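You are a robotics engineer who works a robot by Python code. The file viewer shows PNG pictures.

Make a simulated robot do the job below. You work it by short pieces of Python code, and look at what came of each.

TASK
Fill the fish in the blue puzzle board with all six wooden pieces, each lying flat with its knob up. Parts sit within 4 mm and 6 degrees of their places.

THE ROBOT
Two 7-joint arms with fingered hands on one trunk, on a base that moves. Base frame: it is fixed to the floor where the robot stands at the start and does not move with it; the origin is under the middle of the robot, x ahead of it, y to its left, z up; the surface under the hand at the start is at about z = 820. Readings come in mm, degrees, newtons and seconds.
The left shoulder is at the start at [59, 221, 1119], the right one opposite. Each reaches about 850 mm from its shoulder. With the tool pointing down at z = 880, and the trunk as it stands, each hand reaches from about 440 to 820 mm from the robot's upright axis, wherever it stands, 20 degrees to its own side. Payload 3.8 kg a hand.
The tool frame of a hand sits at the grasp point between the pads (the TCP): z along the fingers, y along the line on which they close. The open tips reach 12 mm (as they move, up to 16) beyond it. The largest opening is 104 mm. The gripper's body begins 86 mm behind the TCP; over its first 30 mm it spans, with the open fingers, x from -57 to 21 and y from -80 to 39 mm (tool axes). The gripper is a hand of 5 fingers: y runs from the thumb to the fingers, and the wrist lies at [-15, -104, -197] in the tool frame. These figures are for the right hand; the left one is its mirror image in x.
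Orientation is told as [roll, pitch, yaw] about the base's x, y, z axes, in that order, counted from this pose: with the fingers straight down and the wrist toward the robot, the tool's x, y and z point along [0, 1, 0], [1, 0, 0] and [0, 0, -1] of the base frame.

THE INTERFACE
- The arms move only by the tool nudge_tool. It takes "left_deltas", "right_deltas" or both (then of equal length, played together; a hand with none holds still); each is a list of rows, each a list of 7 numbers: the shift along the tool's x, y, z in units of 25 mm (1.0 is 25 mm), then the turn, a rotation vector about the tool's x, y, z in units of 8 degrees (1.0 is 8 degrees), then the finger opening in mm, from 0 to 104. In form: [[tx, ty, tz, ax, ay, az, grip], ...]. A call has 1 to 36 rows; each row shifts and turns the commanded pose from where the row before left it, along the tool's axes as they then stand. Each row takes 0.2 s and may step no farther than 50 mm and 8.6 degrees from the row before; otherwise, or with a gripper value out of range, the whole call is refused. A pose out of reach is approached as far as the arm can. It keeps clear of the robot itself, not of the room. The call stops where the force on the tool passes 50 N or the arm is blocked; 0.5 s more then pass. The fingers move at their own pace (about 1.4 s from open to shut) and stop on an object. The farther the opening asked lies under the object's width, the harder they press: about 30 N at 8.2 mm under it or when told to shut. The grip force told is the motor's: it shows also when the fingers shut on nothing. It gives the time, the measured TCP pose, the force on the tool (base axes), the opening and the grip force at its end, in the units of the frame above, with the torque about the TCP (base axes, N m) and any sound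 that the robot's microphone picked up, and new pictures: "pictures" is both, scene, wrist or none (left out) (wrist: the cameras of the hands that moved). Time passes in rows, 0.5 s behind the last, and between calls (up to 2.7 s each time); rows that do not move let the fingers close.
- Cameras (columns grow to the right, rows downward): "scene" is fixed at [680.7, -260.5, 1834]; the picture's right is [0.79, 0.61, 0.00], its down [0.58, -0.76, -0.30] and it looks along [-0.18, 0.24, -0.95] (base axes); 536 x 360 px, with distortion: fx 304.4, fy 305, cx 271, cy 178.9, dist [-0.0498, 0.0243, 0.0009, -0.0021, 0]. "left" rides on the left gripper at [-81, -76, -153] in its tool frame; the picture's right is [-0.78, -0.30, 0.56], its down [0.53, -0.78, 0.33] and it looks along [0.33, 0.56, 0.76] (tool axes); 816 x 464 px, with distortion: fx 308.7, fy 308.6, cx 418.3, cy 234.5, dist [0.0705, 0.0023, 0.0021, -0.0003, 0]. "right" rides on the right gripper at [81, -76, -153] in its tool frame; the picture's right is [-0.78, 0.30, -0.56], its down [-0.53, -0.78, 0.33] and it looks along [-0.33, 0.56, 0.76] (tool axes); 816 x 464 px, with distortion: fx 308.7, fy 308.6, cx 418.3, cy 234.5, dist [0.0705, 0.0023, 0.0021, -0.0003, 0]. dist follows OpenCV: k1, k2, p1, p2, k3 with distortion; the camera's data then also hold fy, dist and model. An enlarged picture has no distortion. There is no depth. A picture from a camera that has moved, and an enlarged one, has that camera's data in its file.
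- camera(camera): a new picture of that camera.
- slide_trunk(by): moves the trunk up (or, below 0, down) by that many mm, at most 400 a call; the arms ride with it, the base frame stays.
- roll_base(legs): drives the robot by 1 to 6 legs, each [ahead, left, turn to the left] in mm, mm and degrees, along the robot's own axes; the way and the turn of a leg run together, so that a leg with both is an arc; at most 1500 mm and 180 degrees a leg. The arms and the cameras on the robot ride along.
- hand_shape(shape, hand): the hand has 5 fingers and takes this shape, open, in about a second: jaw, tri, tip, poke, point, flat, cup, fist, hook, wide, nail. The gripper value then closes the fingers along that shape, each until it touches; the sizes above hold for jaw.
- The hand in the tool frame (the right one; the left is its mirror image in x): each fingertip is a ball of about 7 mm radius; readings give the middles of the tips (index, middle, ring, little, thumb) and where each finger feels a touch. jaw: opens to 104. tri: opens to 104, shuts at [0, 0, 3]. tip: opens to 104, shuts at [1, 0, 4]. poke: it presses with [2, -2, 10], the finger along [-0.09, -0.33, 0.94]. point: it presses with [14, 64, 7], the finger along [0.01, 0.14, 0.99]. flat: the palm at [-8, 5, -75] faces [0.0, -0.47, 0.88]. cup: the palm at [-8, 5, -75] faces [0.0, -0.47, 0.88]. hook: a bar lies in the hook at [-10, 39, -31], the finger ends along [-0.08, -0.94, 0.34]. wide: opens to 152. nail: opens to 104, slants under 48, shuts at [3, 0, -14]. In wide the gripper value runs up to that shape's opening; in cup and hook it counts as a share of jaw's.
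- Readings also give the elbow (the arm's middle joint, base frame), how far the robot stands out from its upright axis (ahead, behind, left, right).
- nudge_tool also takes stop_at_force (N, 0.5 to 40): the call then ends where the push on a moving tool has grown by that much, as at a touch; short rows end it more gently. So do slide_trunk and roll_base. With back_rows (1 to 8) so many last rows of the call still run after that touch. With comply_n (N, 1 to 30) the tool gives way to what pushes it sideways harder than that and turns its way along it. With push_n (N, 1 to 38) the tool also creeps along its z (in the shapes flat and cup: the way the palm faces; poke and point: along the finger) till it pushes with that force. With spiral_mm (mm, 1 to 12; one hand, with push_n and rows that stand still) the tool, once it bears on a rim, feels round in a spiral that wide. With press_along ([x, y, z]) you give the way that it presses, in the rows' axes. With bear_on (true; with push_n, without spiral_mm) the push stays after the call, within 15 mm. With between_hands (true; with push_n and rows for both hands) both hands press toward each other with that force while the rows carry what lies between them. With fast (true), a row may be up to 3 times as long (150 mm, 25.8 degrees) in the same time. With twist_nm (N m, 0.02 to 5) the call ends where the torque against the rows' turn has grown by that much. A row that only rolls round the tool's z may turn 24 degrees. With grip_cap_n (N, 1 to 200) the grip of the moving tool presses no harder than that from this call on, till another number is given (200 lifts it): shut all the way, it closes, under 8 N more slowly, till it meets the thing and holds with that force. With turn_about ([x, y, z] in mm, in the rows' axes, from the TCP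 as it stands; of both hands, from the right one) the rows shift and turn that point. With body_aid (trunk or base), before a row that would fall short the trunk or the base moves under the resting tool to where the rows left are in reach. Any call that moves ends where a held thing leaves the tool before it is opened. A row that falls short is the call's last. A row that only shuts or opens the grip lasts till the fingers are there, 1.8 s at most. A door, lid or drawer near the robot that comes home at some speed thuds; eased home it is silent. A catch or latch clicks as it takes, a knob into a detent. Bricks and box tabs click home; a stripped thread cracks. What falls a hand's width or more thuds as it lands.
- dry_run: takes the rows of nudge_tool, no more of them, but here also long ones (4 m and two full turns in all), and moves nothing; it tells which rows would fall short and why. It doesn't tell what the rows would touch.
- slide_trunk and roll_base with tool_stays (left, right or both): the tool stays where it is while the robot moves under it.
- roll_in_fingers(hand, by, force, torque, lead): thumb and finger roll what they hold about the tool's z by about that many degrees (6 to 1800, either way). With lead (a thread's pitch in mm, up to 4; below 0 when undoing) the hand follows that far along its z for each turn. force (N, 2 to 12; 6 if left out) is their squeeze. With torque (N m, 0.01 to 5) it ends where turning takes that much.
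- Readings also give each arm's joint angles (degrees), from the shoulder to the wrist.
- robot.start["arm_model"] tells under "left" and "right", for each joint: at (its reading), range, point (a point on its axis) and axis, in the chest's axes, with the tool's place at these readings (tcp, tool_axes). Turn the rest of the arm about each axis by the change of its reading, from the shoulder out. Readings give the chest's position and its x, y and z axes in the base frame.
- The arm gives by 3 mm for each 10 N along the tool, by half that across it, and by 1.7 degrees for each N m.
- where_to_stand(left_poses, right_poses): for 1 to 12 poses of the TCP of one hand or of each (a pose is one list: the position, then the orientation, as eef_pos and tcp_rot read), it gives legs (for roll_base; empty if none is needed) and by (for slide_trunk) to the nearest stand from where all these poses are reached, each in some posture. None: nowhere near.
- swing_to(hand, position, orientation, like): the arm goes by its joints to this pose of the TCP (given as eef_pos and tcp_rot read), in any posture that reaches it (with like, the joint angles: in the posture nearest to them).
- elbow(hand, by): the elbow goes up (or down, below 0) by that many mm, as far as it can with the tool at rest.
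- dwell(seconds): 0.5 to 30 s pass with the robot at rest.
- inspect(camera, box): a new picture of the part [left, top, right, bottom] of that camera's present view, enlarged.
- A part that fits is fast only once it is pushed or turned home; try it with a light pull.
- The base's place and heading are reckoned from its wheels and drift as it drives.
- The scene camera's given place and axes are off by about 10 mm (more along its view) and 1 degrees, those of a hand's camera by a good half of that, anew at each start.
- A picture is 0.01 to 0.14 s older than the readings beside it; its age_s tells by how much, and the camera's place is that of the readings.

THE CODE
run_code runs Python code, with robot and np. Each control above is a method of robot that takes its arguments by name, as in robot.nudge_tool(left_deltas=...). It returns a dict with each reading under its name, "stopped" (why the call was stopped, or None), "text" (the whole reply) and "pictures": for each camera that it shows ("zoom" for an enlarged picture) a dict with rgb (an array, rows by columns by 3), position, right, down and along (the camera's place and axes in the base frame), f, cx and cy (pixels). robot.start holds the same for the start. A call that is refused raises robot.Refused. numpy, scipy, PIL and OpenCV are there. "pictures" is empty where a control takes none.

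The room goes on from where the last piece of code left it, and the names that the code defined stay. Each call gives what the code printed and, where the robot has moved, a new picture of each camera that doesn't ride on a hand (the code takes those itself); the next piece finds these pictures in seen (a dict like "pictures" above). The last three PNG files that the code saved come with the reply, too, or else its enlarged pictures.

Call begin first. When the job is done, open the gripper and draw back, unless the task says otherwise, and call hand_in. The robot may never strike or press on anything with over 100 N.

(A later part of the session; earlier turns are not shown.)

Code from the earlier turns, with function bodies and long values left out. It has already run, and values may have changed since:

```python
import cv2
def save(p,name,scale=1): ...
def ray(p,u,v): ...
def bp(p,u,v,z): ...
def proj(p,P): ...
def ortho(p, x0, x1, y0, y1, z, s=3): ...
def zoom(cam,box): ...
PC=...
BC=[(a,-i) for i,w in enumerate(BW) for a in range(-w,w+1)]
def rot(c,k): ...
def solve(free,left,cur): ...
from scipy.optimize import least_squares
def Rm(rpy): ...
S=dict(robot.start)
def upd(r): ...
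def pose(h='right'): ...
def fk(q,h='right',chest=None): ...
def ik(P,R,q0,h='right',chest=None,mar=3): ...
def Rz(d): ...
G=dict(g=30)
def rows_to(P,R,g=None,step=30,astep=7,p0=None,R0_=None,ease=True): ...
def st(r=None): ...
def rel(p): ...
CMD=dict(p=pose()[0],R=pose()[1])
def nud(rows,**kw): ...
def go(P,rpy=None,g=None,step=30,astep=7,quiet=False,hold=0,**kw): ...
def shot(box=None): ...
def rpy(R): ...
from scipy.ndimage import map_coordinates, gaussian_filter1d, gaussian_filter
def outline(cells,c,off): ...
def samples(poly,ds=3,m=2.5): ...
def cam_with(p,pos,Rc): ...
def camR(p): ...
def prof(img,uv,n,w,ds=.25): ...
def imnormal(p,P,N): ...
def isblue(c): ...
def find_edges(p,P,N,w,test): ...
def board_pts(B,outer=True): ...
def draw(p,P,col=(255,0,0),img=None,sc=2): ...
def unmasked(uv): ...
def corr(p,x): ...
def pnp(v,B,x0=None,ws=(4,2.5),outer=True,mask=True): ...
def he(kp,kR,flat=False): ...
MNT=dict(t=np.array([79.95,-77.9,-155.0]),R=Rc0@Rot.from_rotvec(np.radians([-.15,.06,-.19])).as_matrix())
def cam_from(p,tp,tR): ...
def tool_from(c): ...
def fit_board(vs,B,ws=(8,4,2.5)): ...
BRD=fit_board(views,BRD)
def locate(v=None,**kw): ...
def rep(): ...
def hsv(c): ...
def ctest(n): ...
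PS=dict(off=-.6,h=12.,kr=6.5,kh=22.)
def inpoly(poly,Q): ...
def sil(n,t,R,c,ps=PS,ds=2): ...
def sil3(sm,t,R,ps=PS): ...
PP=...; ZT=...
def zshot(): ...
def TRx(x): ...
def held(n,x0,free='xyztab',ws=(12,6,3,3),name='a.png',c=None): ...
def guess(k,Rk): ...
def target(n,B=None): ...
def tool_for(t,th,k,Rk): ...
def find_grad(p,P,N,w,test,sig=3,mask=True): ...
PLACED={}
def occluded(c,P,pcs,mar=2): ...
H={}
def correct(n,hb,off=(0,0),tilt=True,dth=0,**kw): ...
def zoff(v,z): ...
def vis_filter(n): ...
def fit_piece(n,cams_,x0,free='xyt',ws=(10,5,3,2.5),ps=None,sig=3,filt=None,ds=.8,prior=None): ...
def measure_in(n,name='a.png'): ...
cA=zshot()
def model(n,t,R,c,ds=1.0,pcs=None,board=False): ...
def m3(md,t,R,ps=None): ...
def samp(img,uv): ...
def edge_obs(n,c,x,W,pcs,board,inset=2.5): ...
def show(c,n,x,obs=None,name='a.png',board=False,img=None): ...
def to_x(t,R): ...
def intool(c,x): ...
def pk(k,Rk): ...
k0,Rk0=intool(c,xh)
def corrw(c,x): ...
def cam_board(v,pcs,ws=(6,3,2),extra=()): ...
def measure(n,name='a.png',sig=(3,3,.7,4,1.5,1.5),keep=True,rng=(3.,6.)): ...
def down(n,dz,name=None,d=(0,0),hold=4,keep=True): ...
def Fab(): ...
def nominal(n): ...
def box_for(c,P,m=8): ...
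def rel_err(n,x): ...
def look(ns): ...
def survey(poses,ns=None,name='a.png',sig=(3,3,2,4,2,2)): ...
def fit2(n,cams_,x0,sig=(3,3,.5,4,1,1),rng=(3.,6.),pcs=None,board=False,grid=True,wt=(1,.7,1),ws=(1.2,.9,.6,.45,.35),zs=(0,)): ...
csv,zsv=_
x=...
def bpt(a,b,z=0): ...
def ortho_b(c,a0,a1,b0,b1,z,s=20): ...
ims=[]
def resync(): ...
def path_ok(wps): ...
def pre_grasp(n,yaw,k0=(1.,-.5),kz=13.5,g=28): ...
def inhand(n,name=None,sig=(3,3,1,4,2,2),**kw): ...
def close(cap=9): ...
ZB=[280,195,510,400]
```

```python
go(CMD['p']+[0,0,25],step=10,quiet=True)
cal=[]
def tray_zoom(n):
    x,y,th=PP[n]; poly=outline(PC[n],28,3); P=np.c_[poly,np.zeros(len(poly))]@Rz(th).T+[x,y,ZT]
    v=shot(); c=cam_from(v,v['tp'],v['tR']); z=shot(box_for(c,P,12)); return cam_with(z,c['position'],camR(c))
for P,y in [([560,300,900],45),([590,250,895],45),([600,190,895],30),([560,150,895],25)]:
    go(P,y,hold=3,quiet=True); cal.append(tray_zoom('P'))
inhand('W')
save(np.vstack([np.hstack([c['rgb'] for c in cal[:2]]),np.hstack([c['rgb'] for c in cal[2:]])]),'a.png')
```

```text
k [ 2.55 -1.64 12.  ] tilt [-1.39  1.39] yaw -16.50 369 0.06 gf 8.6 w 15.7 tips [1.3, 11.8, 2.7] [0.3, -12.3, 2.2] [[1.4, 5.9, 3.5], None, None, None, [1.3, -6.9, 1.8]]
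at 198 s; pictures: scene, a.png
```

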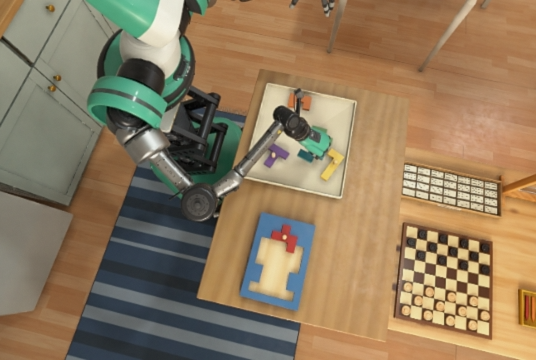

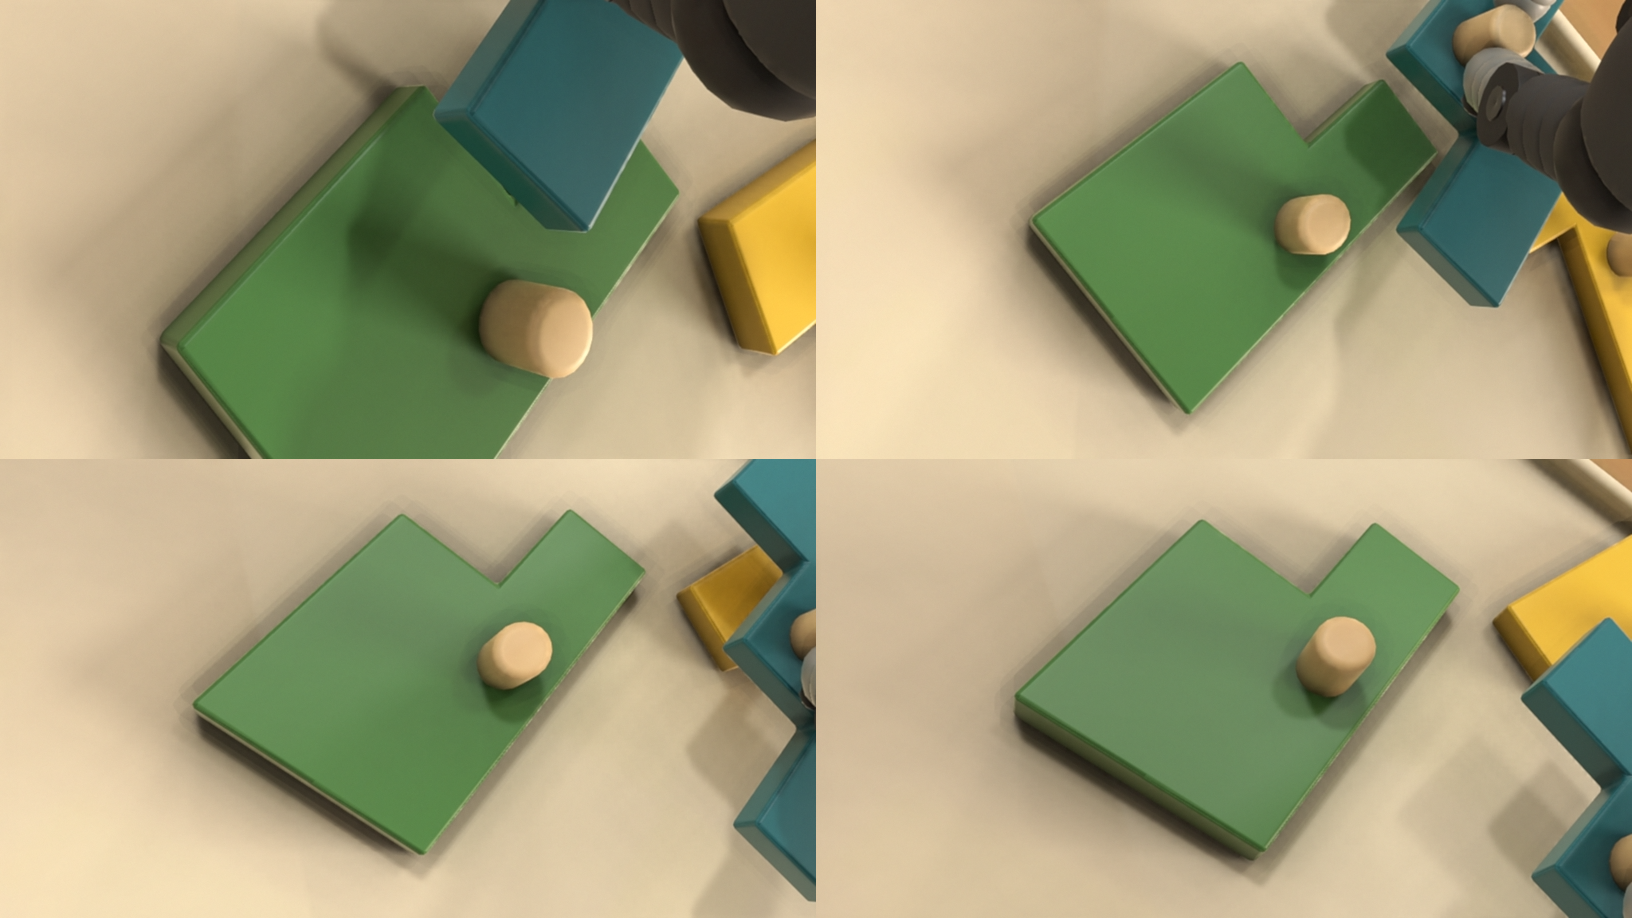

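```python
GS=dict(off=-.4,h=10.,rt=1.,rb=.3,zc=.5,oc=-.1,kr=6.2,kh=18.,rk=1.5)
def model(n,t,R,c,ds=1.0,pcs=None,board=False):
    poly=outline(PC[n],28,GS['off']); Q,N,I=samples(poly,ds,2.2); o=R.T@(c['position']-t)
    ang=((o[:2]-Q)*N).sum(1)/abs(o[2]); Q=Q-N*GS['off']; far=ang<-.02; wide=ang>.14; near=ang>.10
    parts=[(Q[far],N[far],0,0*ang[far]),(Q[wide],N[wide],1,0*ang[wide]),(Q[near],N[near],2,0*ang[near])]
    a0=np.arctan2(o[1],o[0]); u=lambda a:np.c_[np.cos(a),np.sin(a)]
    a=a0+np.linspace(-1.4,1.4,18); parts.append((0*u(a),u(a),3,0*a))
    a=a0+np.pi+np.linspace(-1.4,1.4,18); parts.append((0*u(a),u(a),4,0*a))
    sl=np.linalg.norm(o[:2])/abs(o[2]); m=int(14*sl)
    if m>=2:
        da=np.arccos(min(1,GS['kr']/np.linalg.norm(o[:2])))
        for sg in (1,-1): a=np.full(m,a0+sg*da); parts.append((0*u(a),u(a),5,np.linspace(2,14,m)))
    Q=np.vstack([p[0] for p in parts]); N=np.vstack([p[1] for p in parts]); ty=np.concatenate([np.full(len(p[0]),p[2]) for p in parts]); zz0=np.concatenate([p[3] for p in parts])
    ph=np.arctan(abs(((o[:2]-Q)*N).sum(1))/abs(o[2])); rf=(1-np.cos(ph)-np.sin(ph))/np.cos(ph)
    md=(Q,N,ty,zz0,rf); L=loc3(md); z=L[:,2]; ok=np.ones(len(Q),bool); pe=ty<3
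    Qo=L[:,:2]+N*.8; X=o[:2]+(Qo-o[:2])*((0-o[2])/(z-o[2]))[:,None]; ok&=(ty==0)|~pe|(inpoly(poly,X)<0)
    for zz in np.linspace(0,18,6):
        X=o[:2]+(L[:,:2]-o[:2])*((zz-o[2])/(z-o[2]))[:,None]; ok&=~pe|(np.linalg.norm(X,axis=1)>8.5)
    P=L@R.T+t
    if pcs: ok&=~occluded(c,P,pcs,mar=.6)
    if board:
        cav=outline(BC,28,BRD['m']); Rb=Rz(BRD['th']); b0=np.array([BRD['x'],BRD['y'],BRD['z']])
        ob=Rb.T@(c['position']-b0); Qb=(P-b0)@Rb; s=(0-ob[2])/(Qb[:,2]-ob[2]); X=ob[:2]+(Qb[:,:2]-ob[:2])*s[:,None]
        ok&=(ty!=2)|(Qb[:,2]>4.)|(inpoly(cav,X)>1.5)
    return tuple(a[ok] for a in md)
def loc3(md,g=None):
    g=GS if g is None else g; Q,N,ty,zz,rf=md
    o=np.array([g['off'],g['off']+g['oc'],g['off'],g['kr'],g['kr'],g['kr']])[ty]+np.array([g['rt'],0,g['rb'],0,g['rk'],0])[ty]*rf
    return np.c_[Q+N*o[:,None],np.array([0,-g['zc'],-g['h'],0,g['kh'],0])[ty]+zz]
def m3(md,t,R,g=None): return loc3(md,g)@R.T+t
def iswood(c):
    h,s,v=hsv(c); return (h>18)&(h<50)&(s>.2)&(s<.8)&(v>.25)
def edge_obs(n,c,x,W,pcs,board,inset=2.5):
    t,R=TRx(x); md=model(n,t,R,c,pcs=pcs,board=board); Q,N,ty,_,_=md; img=c['rgb'].astype(np.float32); Hh,Ww=img.shape[:2]
    P=m3(md,t,R); N3=np.c_[N,np.zeros(len(N))]; T3=np.cross(N3,[0,0,1.]); T3[ty==5]=[0,0,1]
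    uv=proj(c,P); tt=proj(c,P+T3@R.T*.5)-uv; tt/=np.linalg.norm(tt,axis=1)[:,None]; nn=np.stack([tt[:,1],-tt[:,0]],1); nn*=np.sign(((proj(c,P+N3@R.T*.5)-uv)*nn).sum(1))[:,None]
    ok=(uv[:,0]>5)&(uv[:,0]<Ww-5)&(uv[:,1]>5)&(uv[:,1]<Hh-5); pm=c['f']/np.linalg.norm(t-c['position'])
    top=ctest(n)(samp(img,proj(c,np.c_[Q-N*(inset+.6),np.zeros(len(Q))]@R.T+t))[None])[0]
    kn=iswood(samp(img,uv-nn*pm*1.3)[None])[0]&ctest(n)(samp(img,uv+nn*pm*1.5)[None])[0]
    ok&=np.where(ty<3,top,kn)
    md=tuple(a[ok] for a in md); uv,nn=uv[ok],nn[ok]
    if len(uv)<5: return md,uv,nn,None,None
    s,cc=prof(img,uv,nn,W); g=np.linalg.norm(np.gradient(gaussian_filter1d(cc,3,axis=1),axis=1),axis=2)*4
    return md,uv,nn,s,g
WT=(1,.5,1,1.3,1.3,1.3)
def fit2(n,cams_,x0,sig=(3,3,.5,4,1,1),rng=(3.,6.),pcs=None,board=False,grid=True,wt=None,ws=(1.2,.9,.7,.5,.4),zs=(0,)):
    wt=WT if wt is None else wt
    x0=np.array(x0,float); x=x0.copy(); sig=np.array(sig,float)
    ppm=[c['f']/np.linalg.norm(x0[:3]-c['position']) for c in cams_]
    if grid:
        dl=np.arange(-rng[0],rng[0]+.01,.25); D=np.stack(np.meshgrid(dl,dl,np.array(zs,float),np.arange(-rng[1],rng[1]+.01,.5),indexing='ij'),-1).reshape(-1,4); sc=np.zeros(len(D))
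        for c,pm in zip(cams_,ppm):
            W=int(12*pm); md,uv,nn,s,g=edge_obs(n,c,x,W,pcs,board,inset=3.5)
            if len(uv)<5: continue
            J=np.stack([((proj(c,m3(md,*TRx(x+np.eye(6)[i])))-uv)*nn).sum(1) for i in (0,1,2,3)],1)
            e=gaussian_filter1d(np.minimum(g,14)**2/196,1.2*pm,axis=1)
            for i in range(len(uv)): sc+=e[i][np.clip(np.round((D@J[i]+W)*4).astype(int),0,len(s)-1)]
        x[:4]+=D[np.argmax(sc)]
    for wm in ws:
        obs=[]; pms=[]
        for c,pm in zip(cams_,ppm):
            w=max(1.2,wm*pm); md,uv,nn,s,g=edge_obs(n,c,x,w+1,pcs,board,inset=1.5)
            if len(uv)<5: continue
            pk=np.zeros_like(g,bool); pk[:,4:-4]=(g[:,4:-4]>=g[:,3:-5])&(g[:,4:-4]>g[:,5:-3])&(g[:,4:-4]>4)
            scv=np.where(pk,g*np.exp(-.5*(s/w)**2),0); k=np.clip(scv.argmax(1),1,len(s)-2); ok=scv.max(1)>0; ii=np.arange(len(k))
            d=(g[ii,k-1]-g[ii,k+1])/(2*(g[ii,k-1]-2*g[ii,k]+g[ii,k+1])-1e-9); e=uv+nn*(s[k]+np.clip(d,-1,1)*.25)[:,None]
            obs.append((c,tuple(a[ok] for a in md),e[ok],nn[ok])); pms.append(pm)
        def rr(xx,w=wt):
            t,R=TRx(xx); return np.concatenate([((proj(c,m3(md,t,R))-e)*nn).sum(1)*np.array(w)[md[2]]/pm for (c,md,e,nn),pm in zip(obs,pms)])
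        def f(xx):
            r=rr(xx); r=np.sign(r)*.17*np.sqrt(2*(np.sqrt(1+(r/.17)**2)-1)); return np.r_[r/.55,(xx-x0)/sig]
        x=least_squares(f,x).x
    return x,rr(x,(1,)*6),obs
def show(c,n,x,obs=None,name='a.png',board=False,img=None):
    t,R=TRx(x); img=draw(c,m3(model(n,t,R,c,ds=2),t,R),(0,0,255),img)
    for o in obs or []:
        if o[0] is c: img=draw(c,o[2],(0,255,0),img)
    if board: img=draw(c,board_pts(BRD)[0],(255,0,0),img)
    if name: save(img,name)
    return img
cW=zshot()
sets=[('P',c_,np.array([*PP['P'][:2],ZT,PP['P'][2],0,0]),(3,3,1,3,.15,.15),False) for c_ in cal]
sets+=[('W',cW,to_x(cW['tp']+cW['tR']@H['k'],cW['tR']@H['Rk']),(3,3,2,4,2,2),False)]
sets+=[('F',cA,to_x(cA['tp']+cA['tR']@np.array([.63,1.57,14.4]),cA['tR']@Rk0),(3,3,2,4,3,3),False)]
sets+=[('F',c_,PLACED['F'],(3,3,1,3,.15,.15),True) for c_ in zsv['F']]
gk=list(GS); xs=[s_[2] for s_ in sets]
for it in range(3):
    O=[]
    for i,(n,c_,x0,sg,bd) in enumerate(sets):
        xs[i],res,obs=fit2(n,[c_],x0 if it==0 else np.r_[xs[i][:4],x0[4:]] if sg[4]<1 else xs[i],sig=sg,rng=(3,2),zs=(-1,0,1),board=bd,grid=it==0); O.append(obs[0])
    def f(y):
        g=dict(zip(gk,y[:len(gk)])); X=y[len(gk):].reshape(-1,6); out=[]
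        for (c_,md,e,nn),x,s_ in zip(O,X,sets):
            r=((proj(c_,m3(md,*TRx(x),g))-e)*nn).sum(1)/(c_['f']/np.linalg.norm(x[:3]-c_['position']))*np.array(WT)[md[2]]
            out+= [np.sign(r)*.1*np.sqrt(np.log1p((r/.1)**2))/.4,(x-s_[2])/np.array(s_[3])]
        return np.r_[np.concatenate(out),(g['off']+.4)/.03,(g['rt']-1)/.2,(g['rk']-1.5)/.5]
    s=least_squares(f,np.r_[[GS[k] for k in gk],np.ravel(xs)]); GS.update(zip(gk,s.x[:len(gk)])); xs=list(s.x[len(gk):].reshape(-1,6)); print({k:round(float(v),2) for k,v in GS.items()})
ims=[]
for (n,c_,x0,sg,bd),x in zip(sets,xs):
    x,res,obs=fit2(n,[c_],x,sig=sg,grid=False,board=bd); ty=obs[0][1][2]
    print(n,x.round(2),len(res),np.median(abs(res)).round(3),[(int((ty==i).sum()),round(float(np.median(res[ty==i])),2)) for i in range(6) if (ty==i).any()])
    ims.append(show(c_,n,x,obs,None))
print(pk(*intool(cW,xs[4])))
save(ims[4],'a.png'); save(ims[3],'b.png')
```

```text
{'off': -0.43, 'h': 14.92, 'rt': 1.12, 'rb': 6.23, 'zc': 0.7, 'oc': -0.27, 'kr': 6.4, 'kh': 17.81, 'rk': 1.52}
{'off': -0.43, 'h': 17.0, 'rt': 1.09, 'rb': 8.77, 'zc': 0.86, 'oc': -0.39, 'kr': 6.44, 'kh': 17.74, 'rk': 1.53}
{'off': -0.43, 'h': 17.78, 'rt': 1.06, 'rb': 9.88, 'zc': 0.87, 'oc': -0.47, 'kr': 6.45, 'kh': 17.69, 'rk': 1.52}
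P [548.6  224.08 842.86  20.58  -0.01  -0.  ] 237 0.036 [(65, 0.03), (55, -0.06), (83, 0.01), (13, 0.36), (5, -0.28), (16, -0.02)]
P [548.78 223.47 840.    20.63   0.02  -0.06] 225 0.06 [(130, 0.05), (28, 0.05), (23, 0.01), (17, 0.38), (17, 0.2), (10, 0.31)]
P [548.37 224.47 841.05  20.44  -0.    -0.06] 234 0.057 [(193, -0.01), (18, 0.02), (18, -0.0), (5, -0.09)]
P [548.44 224.07 843.71  20.44  -0.05  -0.07] 352 0.076 [(216, 0.03), (55, -0.2), (55, -0.04), (5, 0.23), (18, -0.16), (3, -0.13)]
W [559.79 150.74 884.44   8.26   0.53   2.28] 368 0.062 [(89, 0.03), (129, -0.09), (126, -0.0), (10, 0.38), (4, -0.22), (10, 0.01)]
F [ 642.43 -150.66  871.32   23.54   -2.21    0.36] 384 0.082 [(82, 0.04), (149, 0.04), (135, -0.01), (11, 0.34), (3, -0.14), (4, -0.08)]
F [ 652.82 -138.67  847.33   23.35    0.08    0.07] 350 0.071 [(193, -0.02), (83, 0.36), (28, -0.12), (15, -0.07), (18, 0.06), (13, -0.04)]
F [ 652.5  -138.77  847.83   23.28    0.05    0.12] 288 0.055 [(193, 0.0), (28, 0.32), (27, -0.24), (18, 0.16), (18, 0.01), (4, -0.13)]
F [ 653.09 -138.38  846.65   23.36    0.12   -0.01] 371 0.083 [(166, 0.02), (81, 0.34), (82, 0.04), (16, -0.13), (18, 0.05), (8, -0.13)]
k [ 3.07 -1.98 10.85] tilt [-1.53  1.54] yaw -16.62
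at 198 s; pictures: a.png, b.png
```

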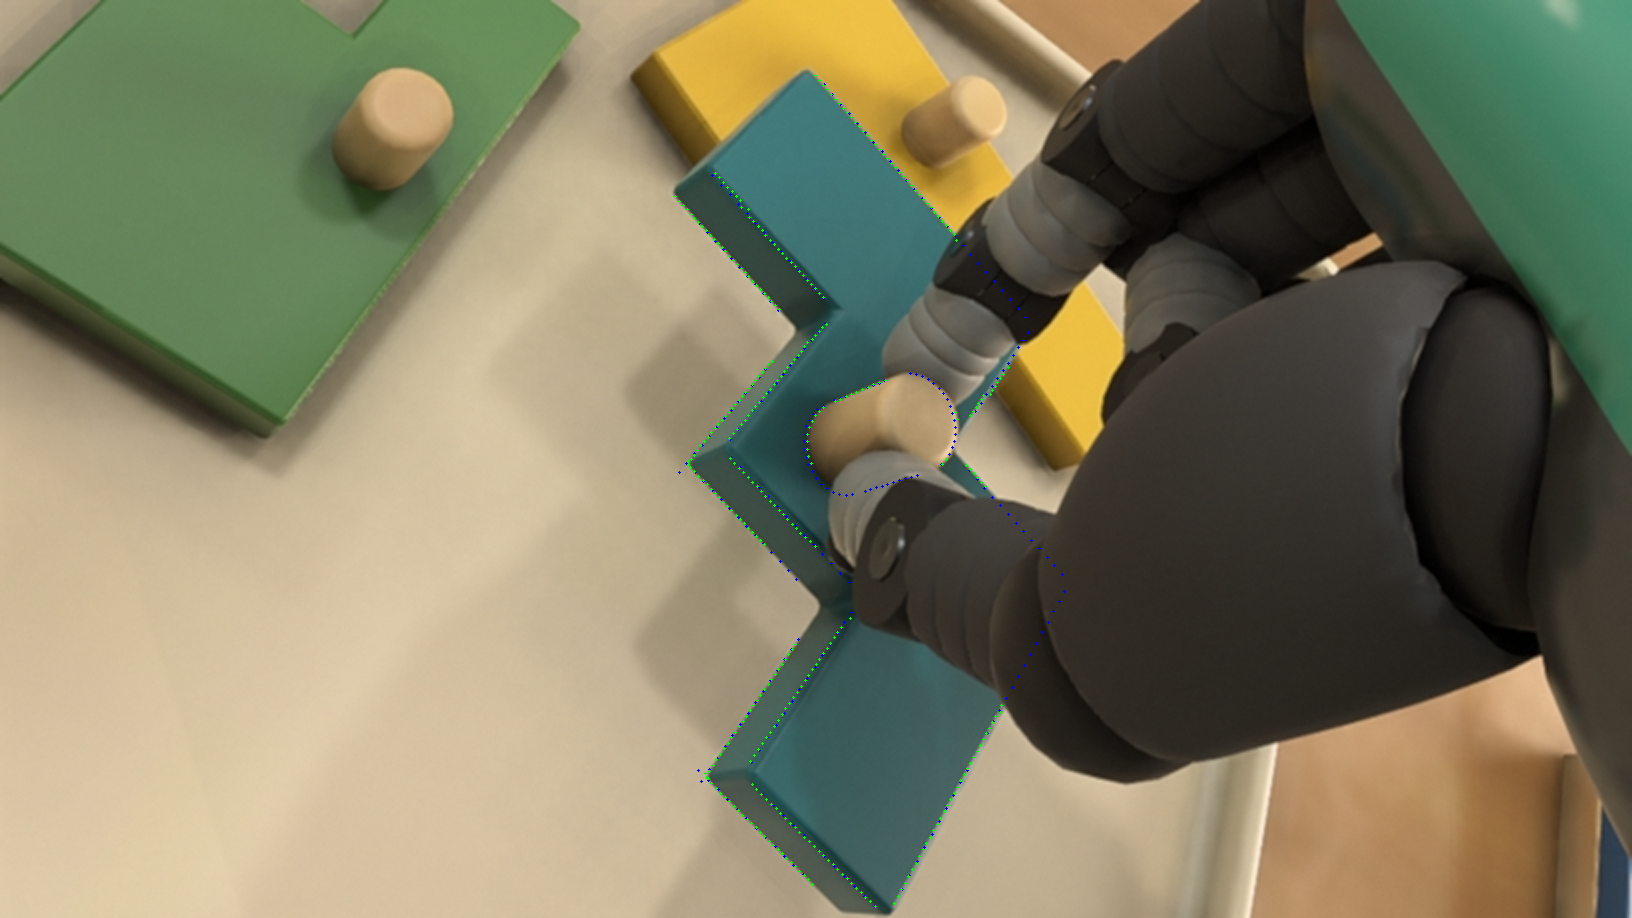

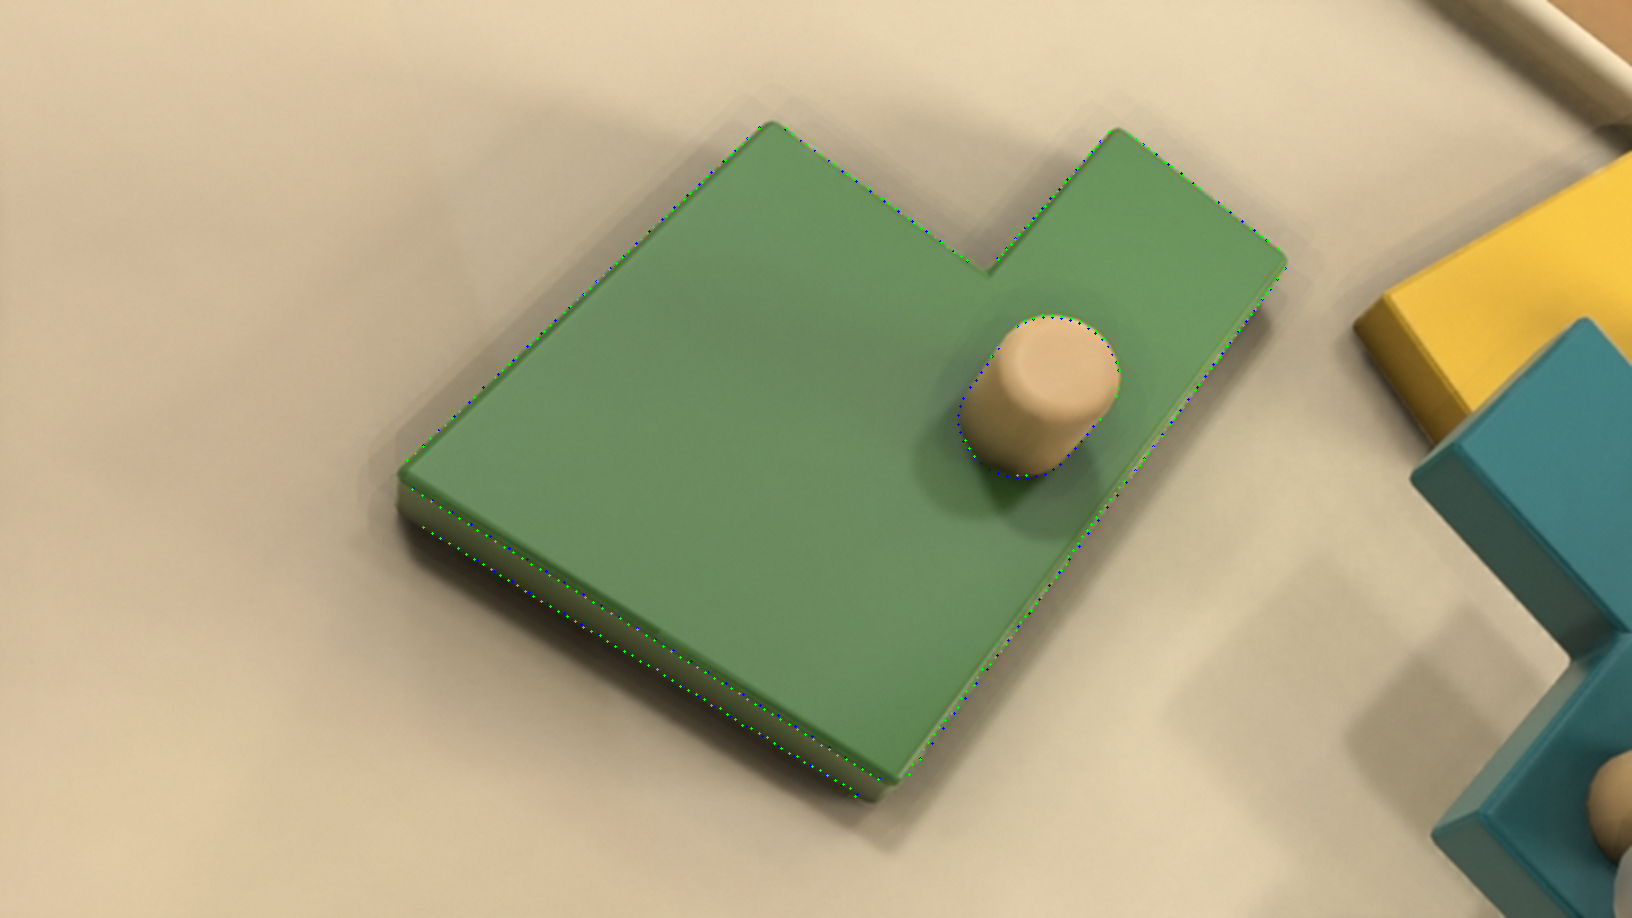

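```python
GS=dict(off=-.43,h=12.,rt=1.1,ob=-.8,zc=.6,oc=-.2,kr=6.35,kh=17.8,rk=1.5)
def loc3(md,g=None):
    g=GS if g is None else g; Q,N,ty,zz,rf=md
    o=np.array([g['off'],g['off']+g['oc'],g['off']+g['ob'],g['kr'],g['kr'],g['kr']])[ty]+np.array([g['rt'],0,0,0,g['rk'],0])[ty]*rf
    return np.c_[Q+N*o[:,None],np.array([0,-g['zc'],-g['h'],0,g['kh'],0])[ty]+zz]
gk=list(GS)
for it in range(3):
    O=[]
    for i,(n,c_,x0,sg,bd) in enumerate(sets):
        xs[i],res,obs=fit2(n,[c_],x0 if it==0 else np.r_[xs[i][:4],x0[4:]] if sg[4]<1 else xs[i],sig=sg,rng=(3,2),zs=(-1,0,1),board=bd,grid=it==0); O.append(obs[0])
    s=least_squares(f,np.r_[[GS[k] for k in gk],np.ravel(xs)]); GS.update(zip(gk,s.x[:len(gk)])); xs=list(s.x[len(gk):].reshape(-1,6)); print({k:round(float(v),2) for k,v in GS.items()})
for (n,c_,x0,sg,bd),x in zip(sets,xs):
    x,res,obs=fit2(n,[c_],x,sig=sg,grid=False,board=bd); ty=obs[0][1][2]
    print(n,x.round(2),len(res),np.median(abs(res)).round(3),[(int((ty==i).sum()),round(float(np.median(res[ty==i])),2)) for i in range(6) if (ty==i).any()])
print(pk(*intool(cW,xs[4])))
# side view of lying pieces from the left hand camera is too far; look at the held piece's corner and the far yellow piece instead
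save(shot([360,255,428,300]),'a.png',1.5)
r=robot.camera(camera='left'); save(r['pictures']['left'],'b.png')
```

```text
{'off': -0.42, 'h': 11.28, 'rt': 1.13, 'ob': -0.49, 'zc': 0.35, 'oc': -0.07, 'kr': 6.43, 'kh': 17.78, 'rk': 1.51}
{'off': -0.42, 'h': 11.19, 'rt': 1.13, 'ob': -0.42, 'zc': 0.39, 'oc': -0.07, 'kr': 6.44, 'kh': 17.78, 'rk': 1.51}
{'off': -0.42, 'h': 11.18, 'rt': 1.13, 'ob': -0.41, 'zc': 0.39, 'oc': -0.07, 'kr': 6.44, 'kh': 17.78, 'rk': 1.51}
P [548.69 223.94 842.82  20.77   0.05   0.04] 239 0.074 [(66, 0.05), (55, -0.02), (79, -0.02), (18, 0.38), (5, -0.2), (16, -0.06)]
P [548.87 223.4  839.81  20.6    0.06  -0.06] 228 0.09 [(130, 0.07), (28, 0.3), (26, -0.01), (17, 0.37), (17, -0.01), (10, 0.3)]
P [548.37 224.47 841.05  20.44   0.    -0.08] 234 0.056 [(193, -0.01), (18, 0.01), (18, 0.0), (5, -0.1)]
P [548.66 224.19 843.37  20.39  -0.08  -0.03] 352 0.06 [(218, 0.01), (54, -0.06), (54, -0.03), (5, 0.13), (18, -0.07), (3, -0.11)]
W [560.22 150.51 883.94   8.36   0.36   2.07] 370 0.061 [(88, 0.04), (129, -0.02), (130, -0.02), (10, 0.32), (4, -0.15), (9, -0.08)]
F [ 642.86 -150.84  870.99   23.62   -2.29    0.15] 386 0.082 [(81, 0.09), (148, 0.06), (140, -0.03), (10, 0.25), (3, -0.04), (4, -0.12)]
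F [ 652.53 -138.86  847.76   23.4     0.1    -0.06] 349 0.036 [(193, -0.0), (83, -0.03), (28, -0.04), (15, 0.02), (18, 0.03), (12, -0.04)]
F [ 652.5  -138.77  847.82   23.28    0.06    0.07] 289 0.05 [(193, 0.0), (28, -0.05), (28, -0.15), (18, 0.15), (18, 0.01), (4, -0.14)]
F [ 652.7  -138.79  847.56   23.32    0.05   -0.04] 375 0.041 [(166, 0.01), (83, -0.01), (84, 0.04), (16, 0.01), (18, 0.01), (8, -0.11)]
k [ 2.64 -1.63 11.4 ] tilt [-1.47  1.53] yaw -16.58
at 198 s; pictures: a.png, b.png
```

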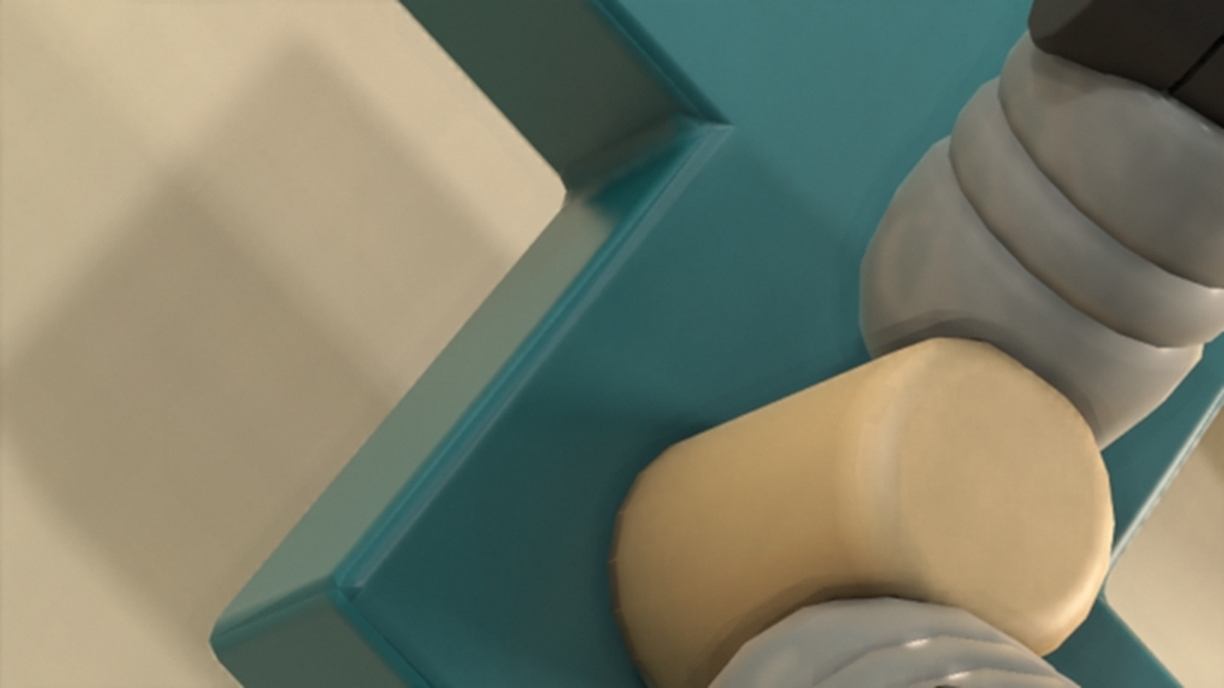

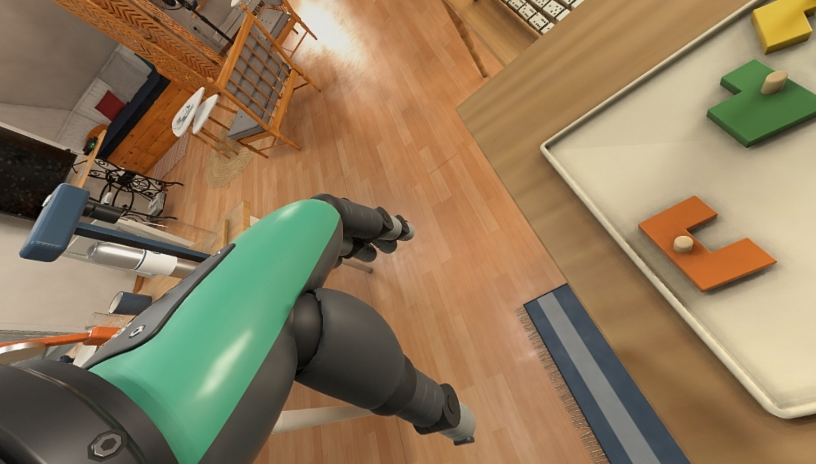

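```python
GS['kb']=-.3
def loc3(md,g=None):
    g=GS if g is None else g; Q,N,ty,zz,rf=md
    o=np.array([g['off'],g['off']+g['oc'],g['off']+g['ob'],g['kr']+g['kb'],g['kr'],g['kr']])[ty]+np.array([g['rt'],0,0,0,g['rk'],0])[ty]*rf
    return np.c_[Q+N*o[:,None],np.array([0,-g['zc'],-g['h'],0,g['kh'],0])[ty]+zz]
PS.update(h=11.2,off=-.42); DEPTH=6.5; PLACED['F']=np.mean(xs[6:9],0); print(rel_err('F',PLACED['F']))
H['k'],H['Rk']=intool(cW,xs[4])
def measure(n,name='a.png',sig=(3,3,.7,4,1.5,1.5),keep=True,rng=(3.,6.),off=None):
    off=H.get('off',(0,0)) if off is None else off
    v=shot(); xg=guess(H['k'],H['Rk'])
    c,xc,rb,eb=cam_board(v,{**PLACED,n:xg}); z=shot(ZB); cz=cam_with(z,c['position'],camR(c)); tp,tR=tool_from(c)
    xg=to_x(tp+tR@H['k'],tR@H['Rk'])
    x,res,obs=fit2(n,[cz],xg,sig=sig,rng=rng,pcs={m:y for m,y in PLACED.items() if m!=n},board=True); t,R=TRx(x); kk=tR.T@(t-tp)
    if keep: H.update(k=kk,Rk=tR.T@R)
    H.update(tp=tp,tR=tR,x=x,c=c,cz=cz,v=v,dx=x-xg,xc=xc,res=np.median(abs(res)))
    txy,tth=target(n); b=t-R[:,2]*PS['h']; Rb=Rz(BRD['th'])
    poly=outline(PC[n],28,PS['off']); poly=np.c_[poly,np.full(len(poly),-PS['h'])]; W=poly@R.T+t; W0=poly@Rz(tth).T+np.r_[txy,0]
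    H['err']=(Rb.T@np.r_[b[:2]-txy,0])[:2]; H['dth']=(x[3]-tth+180)%360-180; H['low']=W[:,2].min()-BRD['z']; H['high']=W[:,2].max()-BRD['z']; H['worst']=abs((W-W0)[:,:2]@Rb[:2,:2]-np.array(off)).max(0)
    H['F']=Rb.T@np.array(S.get('right_mean force',S['right_ft_force']))
    print(f"{n}: err {H['err'].round(2)} dth {H['dth']:.2f} tilt {x[4:].round(1)} bot {H['low']:.1f}..{H['high']:.1f} worst {H['worst'].round(2)} | fit {len(res)} {H['res']:.2f} brd {len(rb)} {np.median(abs(rb)):.2f} {xc[[0,1,2,5]].round(1)} | k {kk.round(1)} slip {H['dx'].round(1)} gf {S['right_grip_force']} w {S['right_grip_width']} F {H['F'].round(1)}")
    if name: show(cz,n,x,obs,name,board=True)
def carry(n,off=(0,0),hb=14,via=None):
    H['off']=off; txy,tth=target(n); txy=txy+(Rz(BRD['th'])@np.r_[off,0])[:2]
    P_,R_=tool_for([*txy,BRD['z']+PS['h']+hb],tth,H['k'],H['Rk']); print(P_.round(1),rpy(R_).round(1))
    wps=[([*CMD['p'][:2],910],CMD['R'])]+(via or [])+[([P_[0],P_[1],910],R_),(P_,R_)]
    ok=path_ok(wps); print(ok)
    if not ok.startswith('every'): return False
    for P,R in wps:
        r=go(P,R,step=20 if P[2]>900 else 8,astep=5,quiet=True)
        if r['stopped']: return False
    go(P_,R_,hold=3); return True
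if carry('W',(3,0)):
    measure('W',None); correct('W',5,off=H['off']); measure('W')
```

```text
(array([0.42651526, 0.79449507]), np.float64(-0.00033468752783960554))
[ 687.5 -279.1  879.7] [-1.5 -1.5 40. ]
every row is in reach
t 206.5 pos [688.5, -279.6, 879.4] rot [-1.7, -1.3, 39.9] F [-0.4, 0.5, -0.1] w 12.3 gf 8.5 stop None
W: err [2.97 0.08] dth 0.19 tilt [ 1.3 -1. ] bot 12.9..16.1 worst [0.18 0.21] | fit 365 0.06 brd 283 0.13 [-0.7 -0.   0.4  0.1] | k [ 3.3 -1.8 10.9] slip [-0.6  0.4  0.4  0.2  1.6 -1. ] gf 8.5 w 12.3 F [ 0.   0.  -0.5]
W: err [3.06 0.09] dth -0.07 tilt [-1.6  2.8] bot 2.0..7.3 worst [0.11 0.15] | fit 364 0.09 brd 245 0.12 [ 0.4  0.3  0.5 -0.1] | k [ 3.9 -1.7 11.1] slip [-0.3  0.4 -0.2 -0.  -1.8  3. ] gf 9.6 w 11.5 F [ 0.4  0.2 -0.5]
at 208 s; pictures: scene, a.png
```

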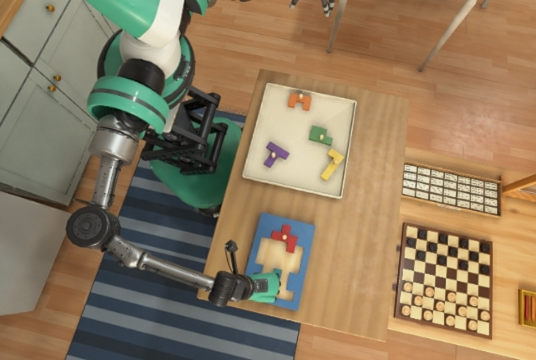

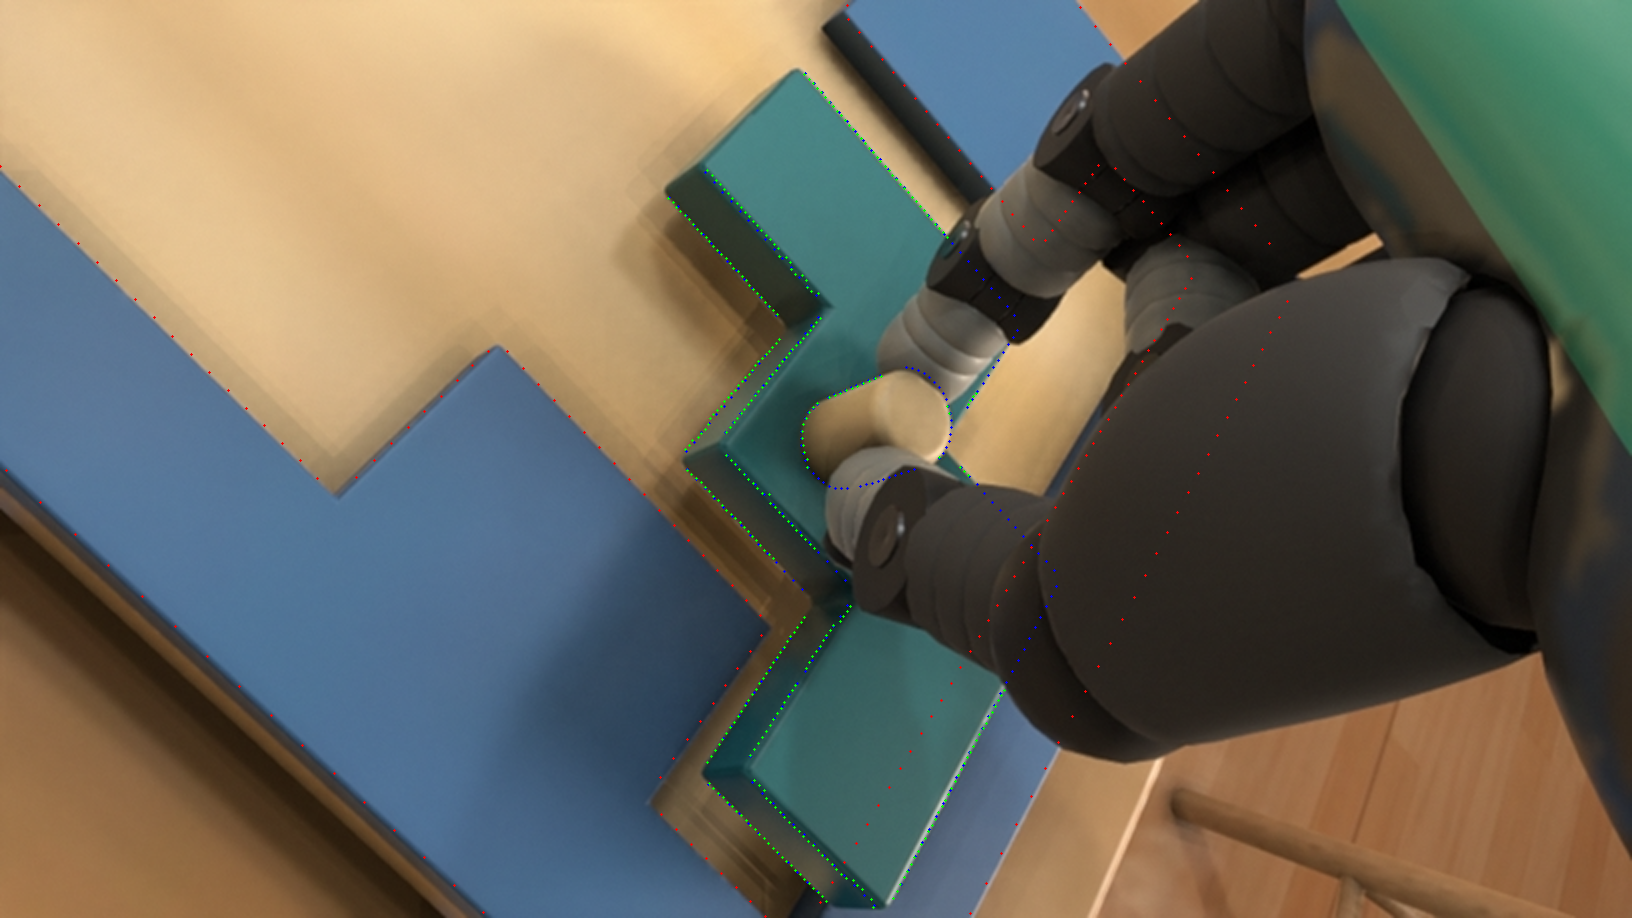

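```python
def down(n,dz,name=None,d=(0,0),hold=3,keep=True,sig=(3,3,.3,4,1,1)):
    r=go(CMD['p']+Rz(BRD['th'])@np.r_[d,-dz],step=1.5,hold=hold,quiet=True)
    if r['stopped']: raise RuntimeError(r['stopped'])
    measure(n,name,rng=(1.5,3.),sig=sig,keep=keep); return r
def mid(): return (H['low']+H['high'])/2
for dz in (3,2.5,2.5,2,1.5):
    down('W',dz,'a.png')
    if H['F'][2]>1. or H['dx'][2]>.5: break
```

```text
W: err [ 2.53 -0.22] dth 0.05 tilt [-1.5  2.9] bot -1.0..4.1 worst [0.57 0.25] | fit 366 0.09 brd 236 0.12 [-1.  -0.3  0.1 -0.1] | k [ 3.9 -1.8 11.1] slip [-0.1 -0.   0.   0.1  0.1  0. ] gf 8.5 w 11.5 F [-0.1 -0.1 -0.3]
W: err [ 2.36 -0.08] dth -1.71 tilt [-0.6  2.2] bot -2.3..1.0 worst [1.91 1.34] | fit 343 0.09 brd 230 0.11 [ 0.4  0.3  1.  -0. ] | k [ 3.9 -1.7 11.1] slip [ 0.1  0.1  0.  -1.8  0.9 -0.7] gf 9.0 w 11.6 F [-0.2  0.3  0.2]
W: err [ 2.62 -0.09] dth -1.99 tilt [-0.8  3.1] bot -4.6..-0.0 worst [1.85 1.55] | fit 337 0.16 brd 232 0.10 [-0.9 -0.3 -0.3 -0. ] | k [ 3.8 -1.6 11.1] slip [ 0.2  0.   0.  -0.3 -0.2  0.9] gf 8.7 w 11.6 F [-0.2  0.9 -0.4]
W: err [3.12 0.44] dth -0.91 tilt [-0.3  2. ] bot -6.2..-3.3 worst [0.78 1.1 ] | fit 339 0.13 brd 227 0.11 [-0.6 -0.4  0.7 -0. ] | k [ 3.6 -1.6 11.1] slip [ 0.1 -0.2  0.   1.1  0.5 -1.1] gf 8.7 w 11.5 F [0.3 0.3 0.1]
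W: err [3.73 0.23] dth -0.30 tilt [-0.1  1.7] bot -6.6..-4.3 worst [0.94 0.44] | fit 345 0.15 brd 229 0.10 [-1.3  1.2  0.7 -0.1] | k [ 3.4 -1.3 11. ] slip [ 0.4  0.   0.   0.6  0.2 -0.2] gf 8.9 w 11.6 F [-0.1 -0.4  1.7]
at 213 s; pictures: scene, a.png
```

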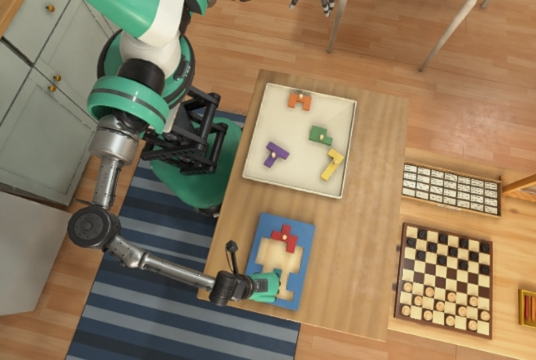

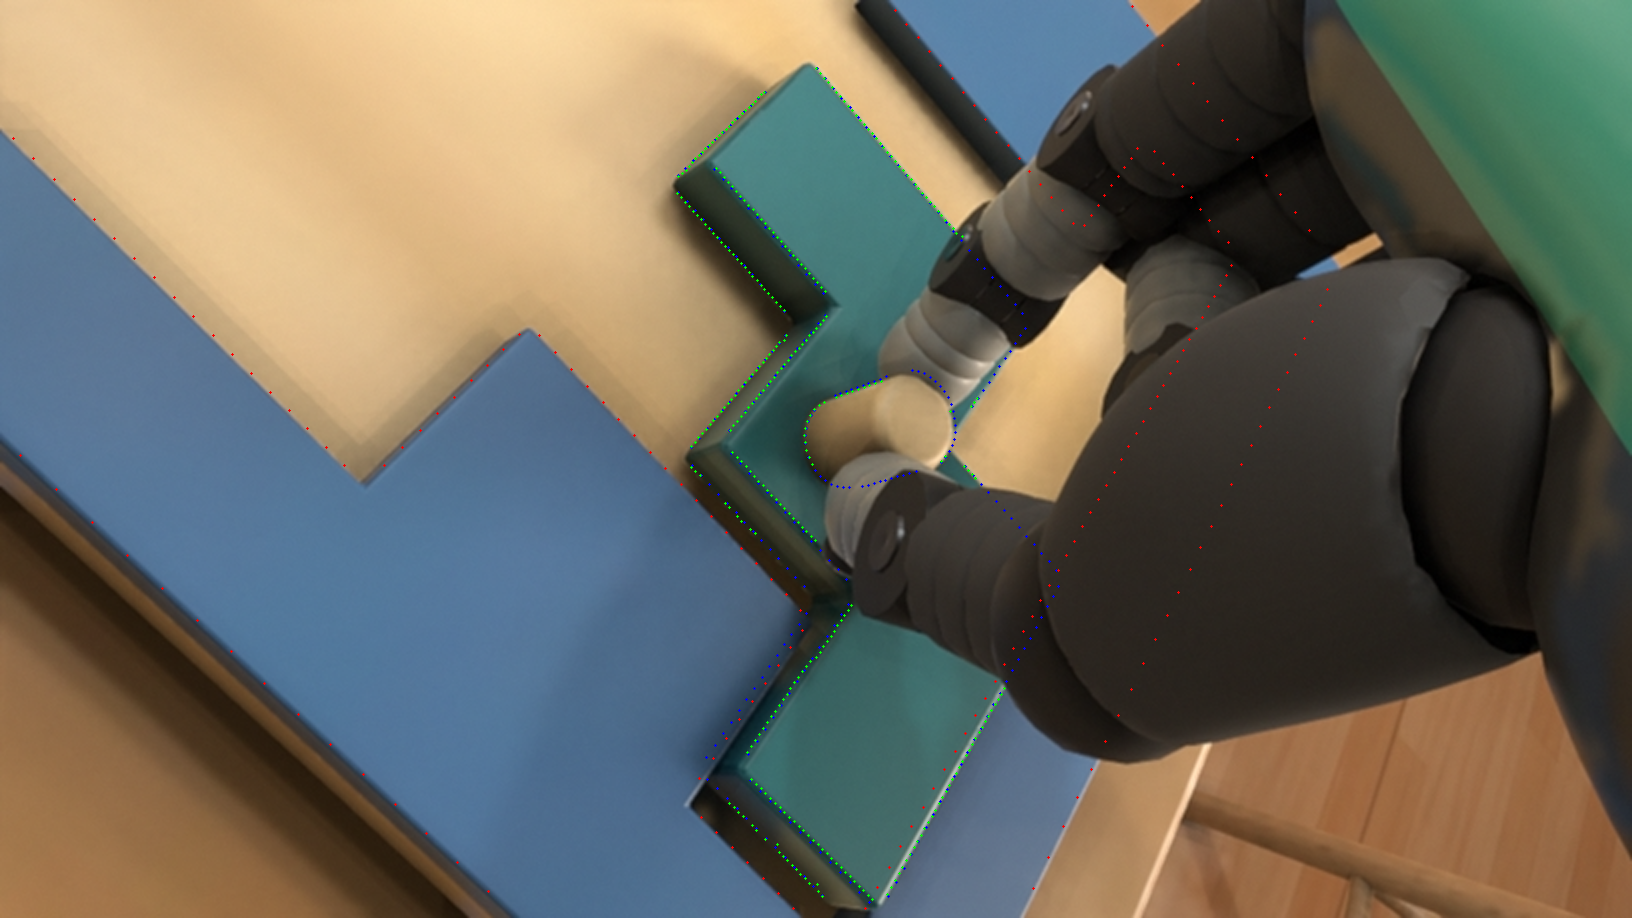

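```python
down('W',-.8,None,d=(-2.5,-.3))
for i in range(4):
    down('W',0,'a.png',d=(-1,-.25 if H['F'][1]<.6 else 0))
    if H['F'][0]>.8: break
```

```text
W: err [ 1.4  -0.15] dth 0.06 tilt [-0.1  1.7] bot -6.7..-4.4 worst [1.65 0.19] | fit 319 0.13 brd 231 0.09 [-1.2 -0.  -0.2 -0. ] | k [ 3.3 -1.  11.2] slip [ 0.2  0.2 -0.2  0.3 -0.1 -0.1] gf 8.9 w 12.1 F [0.4 0.1 1.2]
W: err [ 0.67 -0.34] dth -0.70 tilt [-0.2  1.5] bot -6.7..-4.6 worst [2.85 0.84] | fit 293 0.14 brd 222 0.10 [-0.3 -0.9 -0.9 -0. ] | k [ 3.5 -0.9 11.3] slip [ 0.   0.2 -0.1 -0.7 -0.  -0.2] gf 8.7 w 12.3 F [ 0.3 -0.2  0.7]
W: err [-0.03 -0.5 ] dth -0.73 tilt [-0.2  1.4] bot -6.7..-4.8 worst [3.56 1.04] | fit 291 0.14 brd 223 0.09 [-0.8 -0.7 -0.7 -0. ] | k [ 3.5 -0.9 11.3] slip [-0.   0.1 -0.1 -0.   0.  -0.1] gf 8.5 w 12.3 F [0.5 0.2 1. ]
W: err [-1.47 -0.79] dth 0.26 tilt [0.  1.5] bot -6.8..-4.8 worst [4.67 0.99] | fit 313 0.12 brd 220 0.09 [-1.  -0.1 -0.1 -0.1] | k [ 3.6 -0.7 11.3] slip [ 0.1  0.1 -0.   1.   0.1  0.1] gf 9.0 w 12.4 F [0.6 0.6 0.6]
W: err [-1.49 -0.66] dth 0.22 tilt [-0.2  1. ] bot -6.2..-4.8 worst [4.66 0.82] | fit 314 0.13 brd 218 0.09 [-0.4 -0.2 -0.4 -0.1] | k [ 3.3 -0.5 11.4] slip [ 0.4 -0.  -0.  -0.1 -0.2 -0.4] gf 8.6 w 12.4 F [ 2.3 -0.1  0.7]
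at 218 s; pictures: scene, a.png
```

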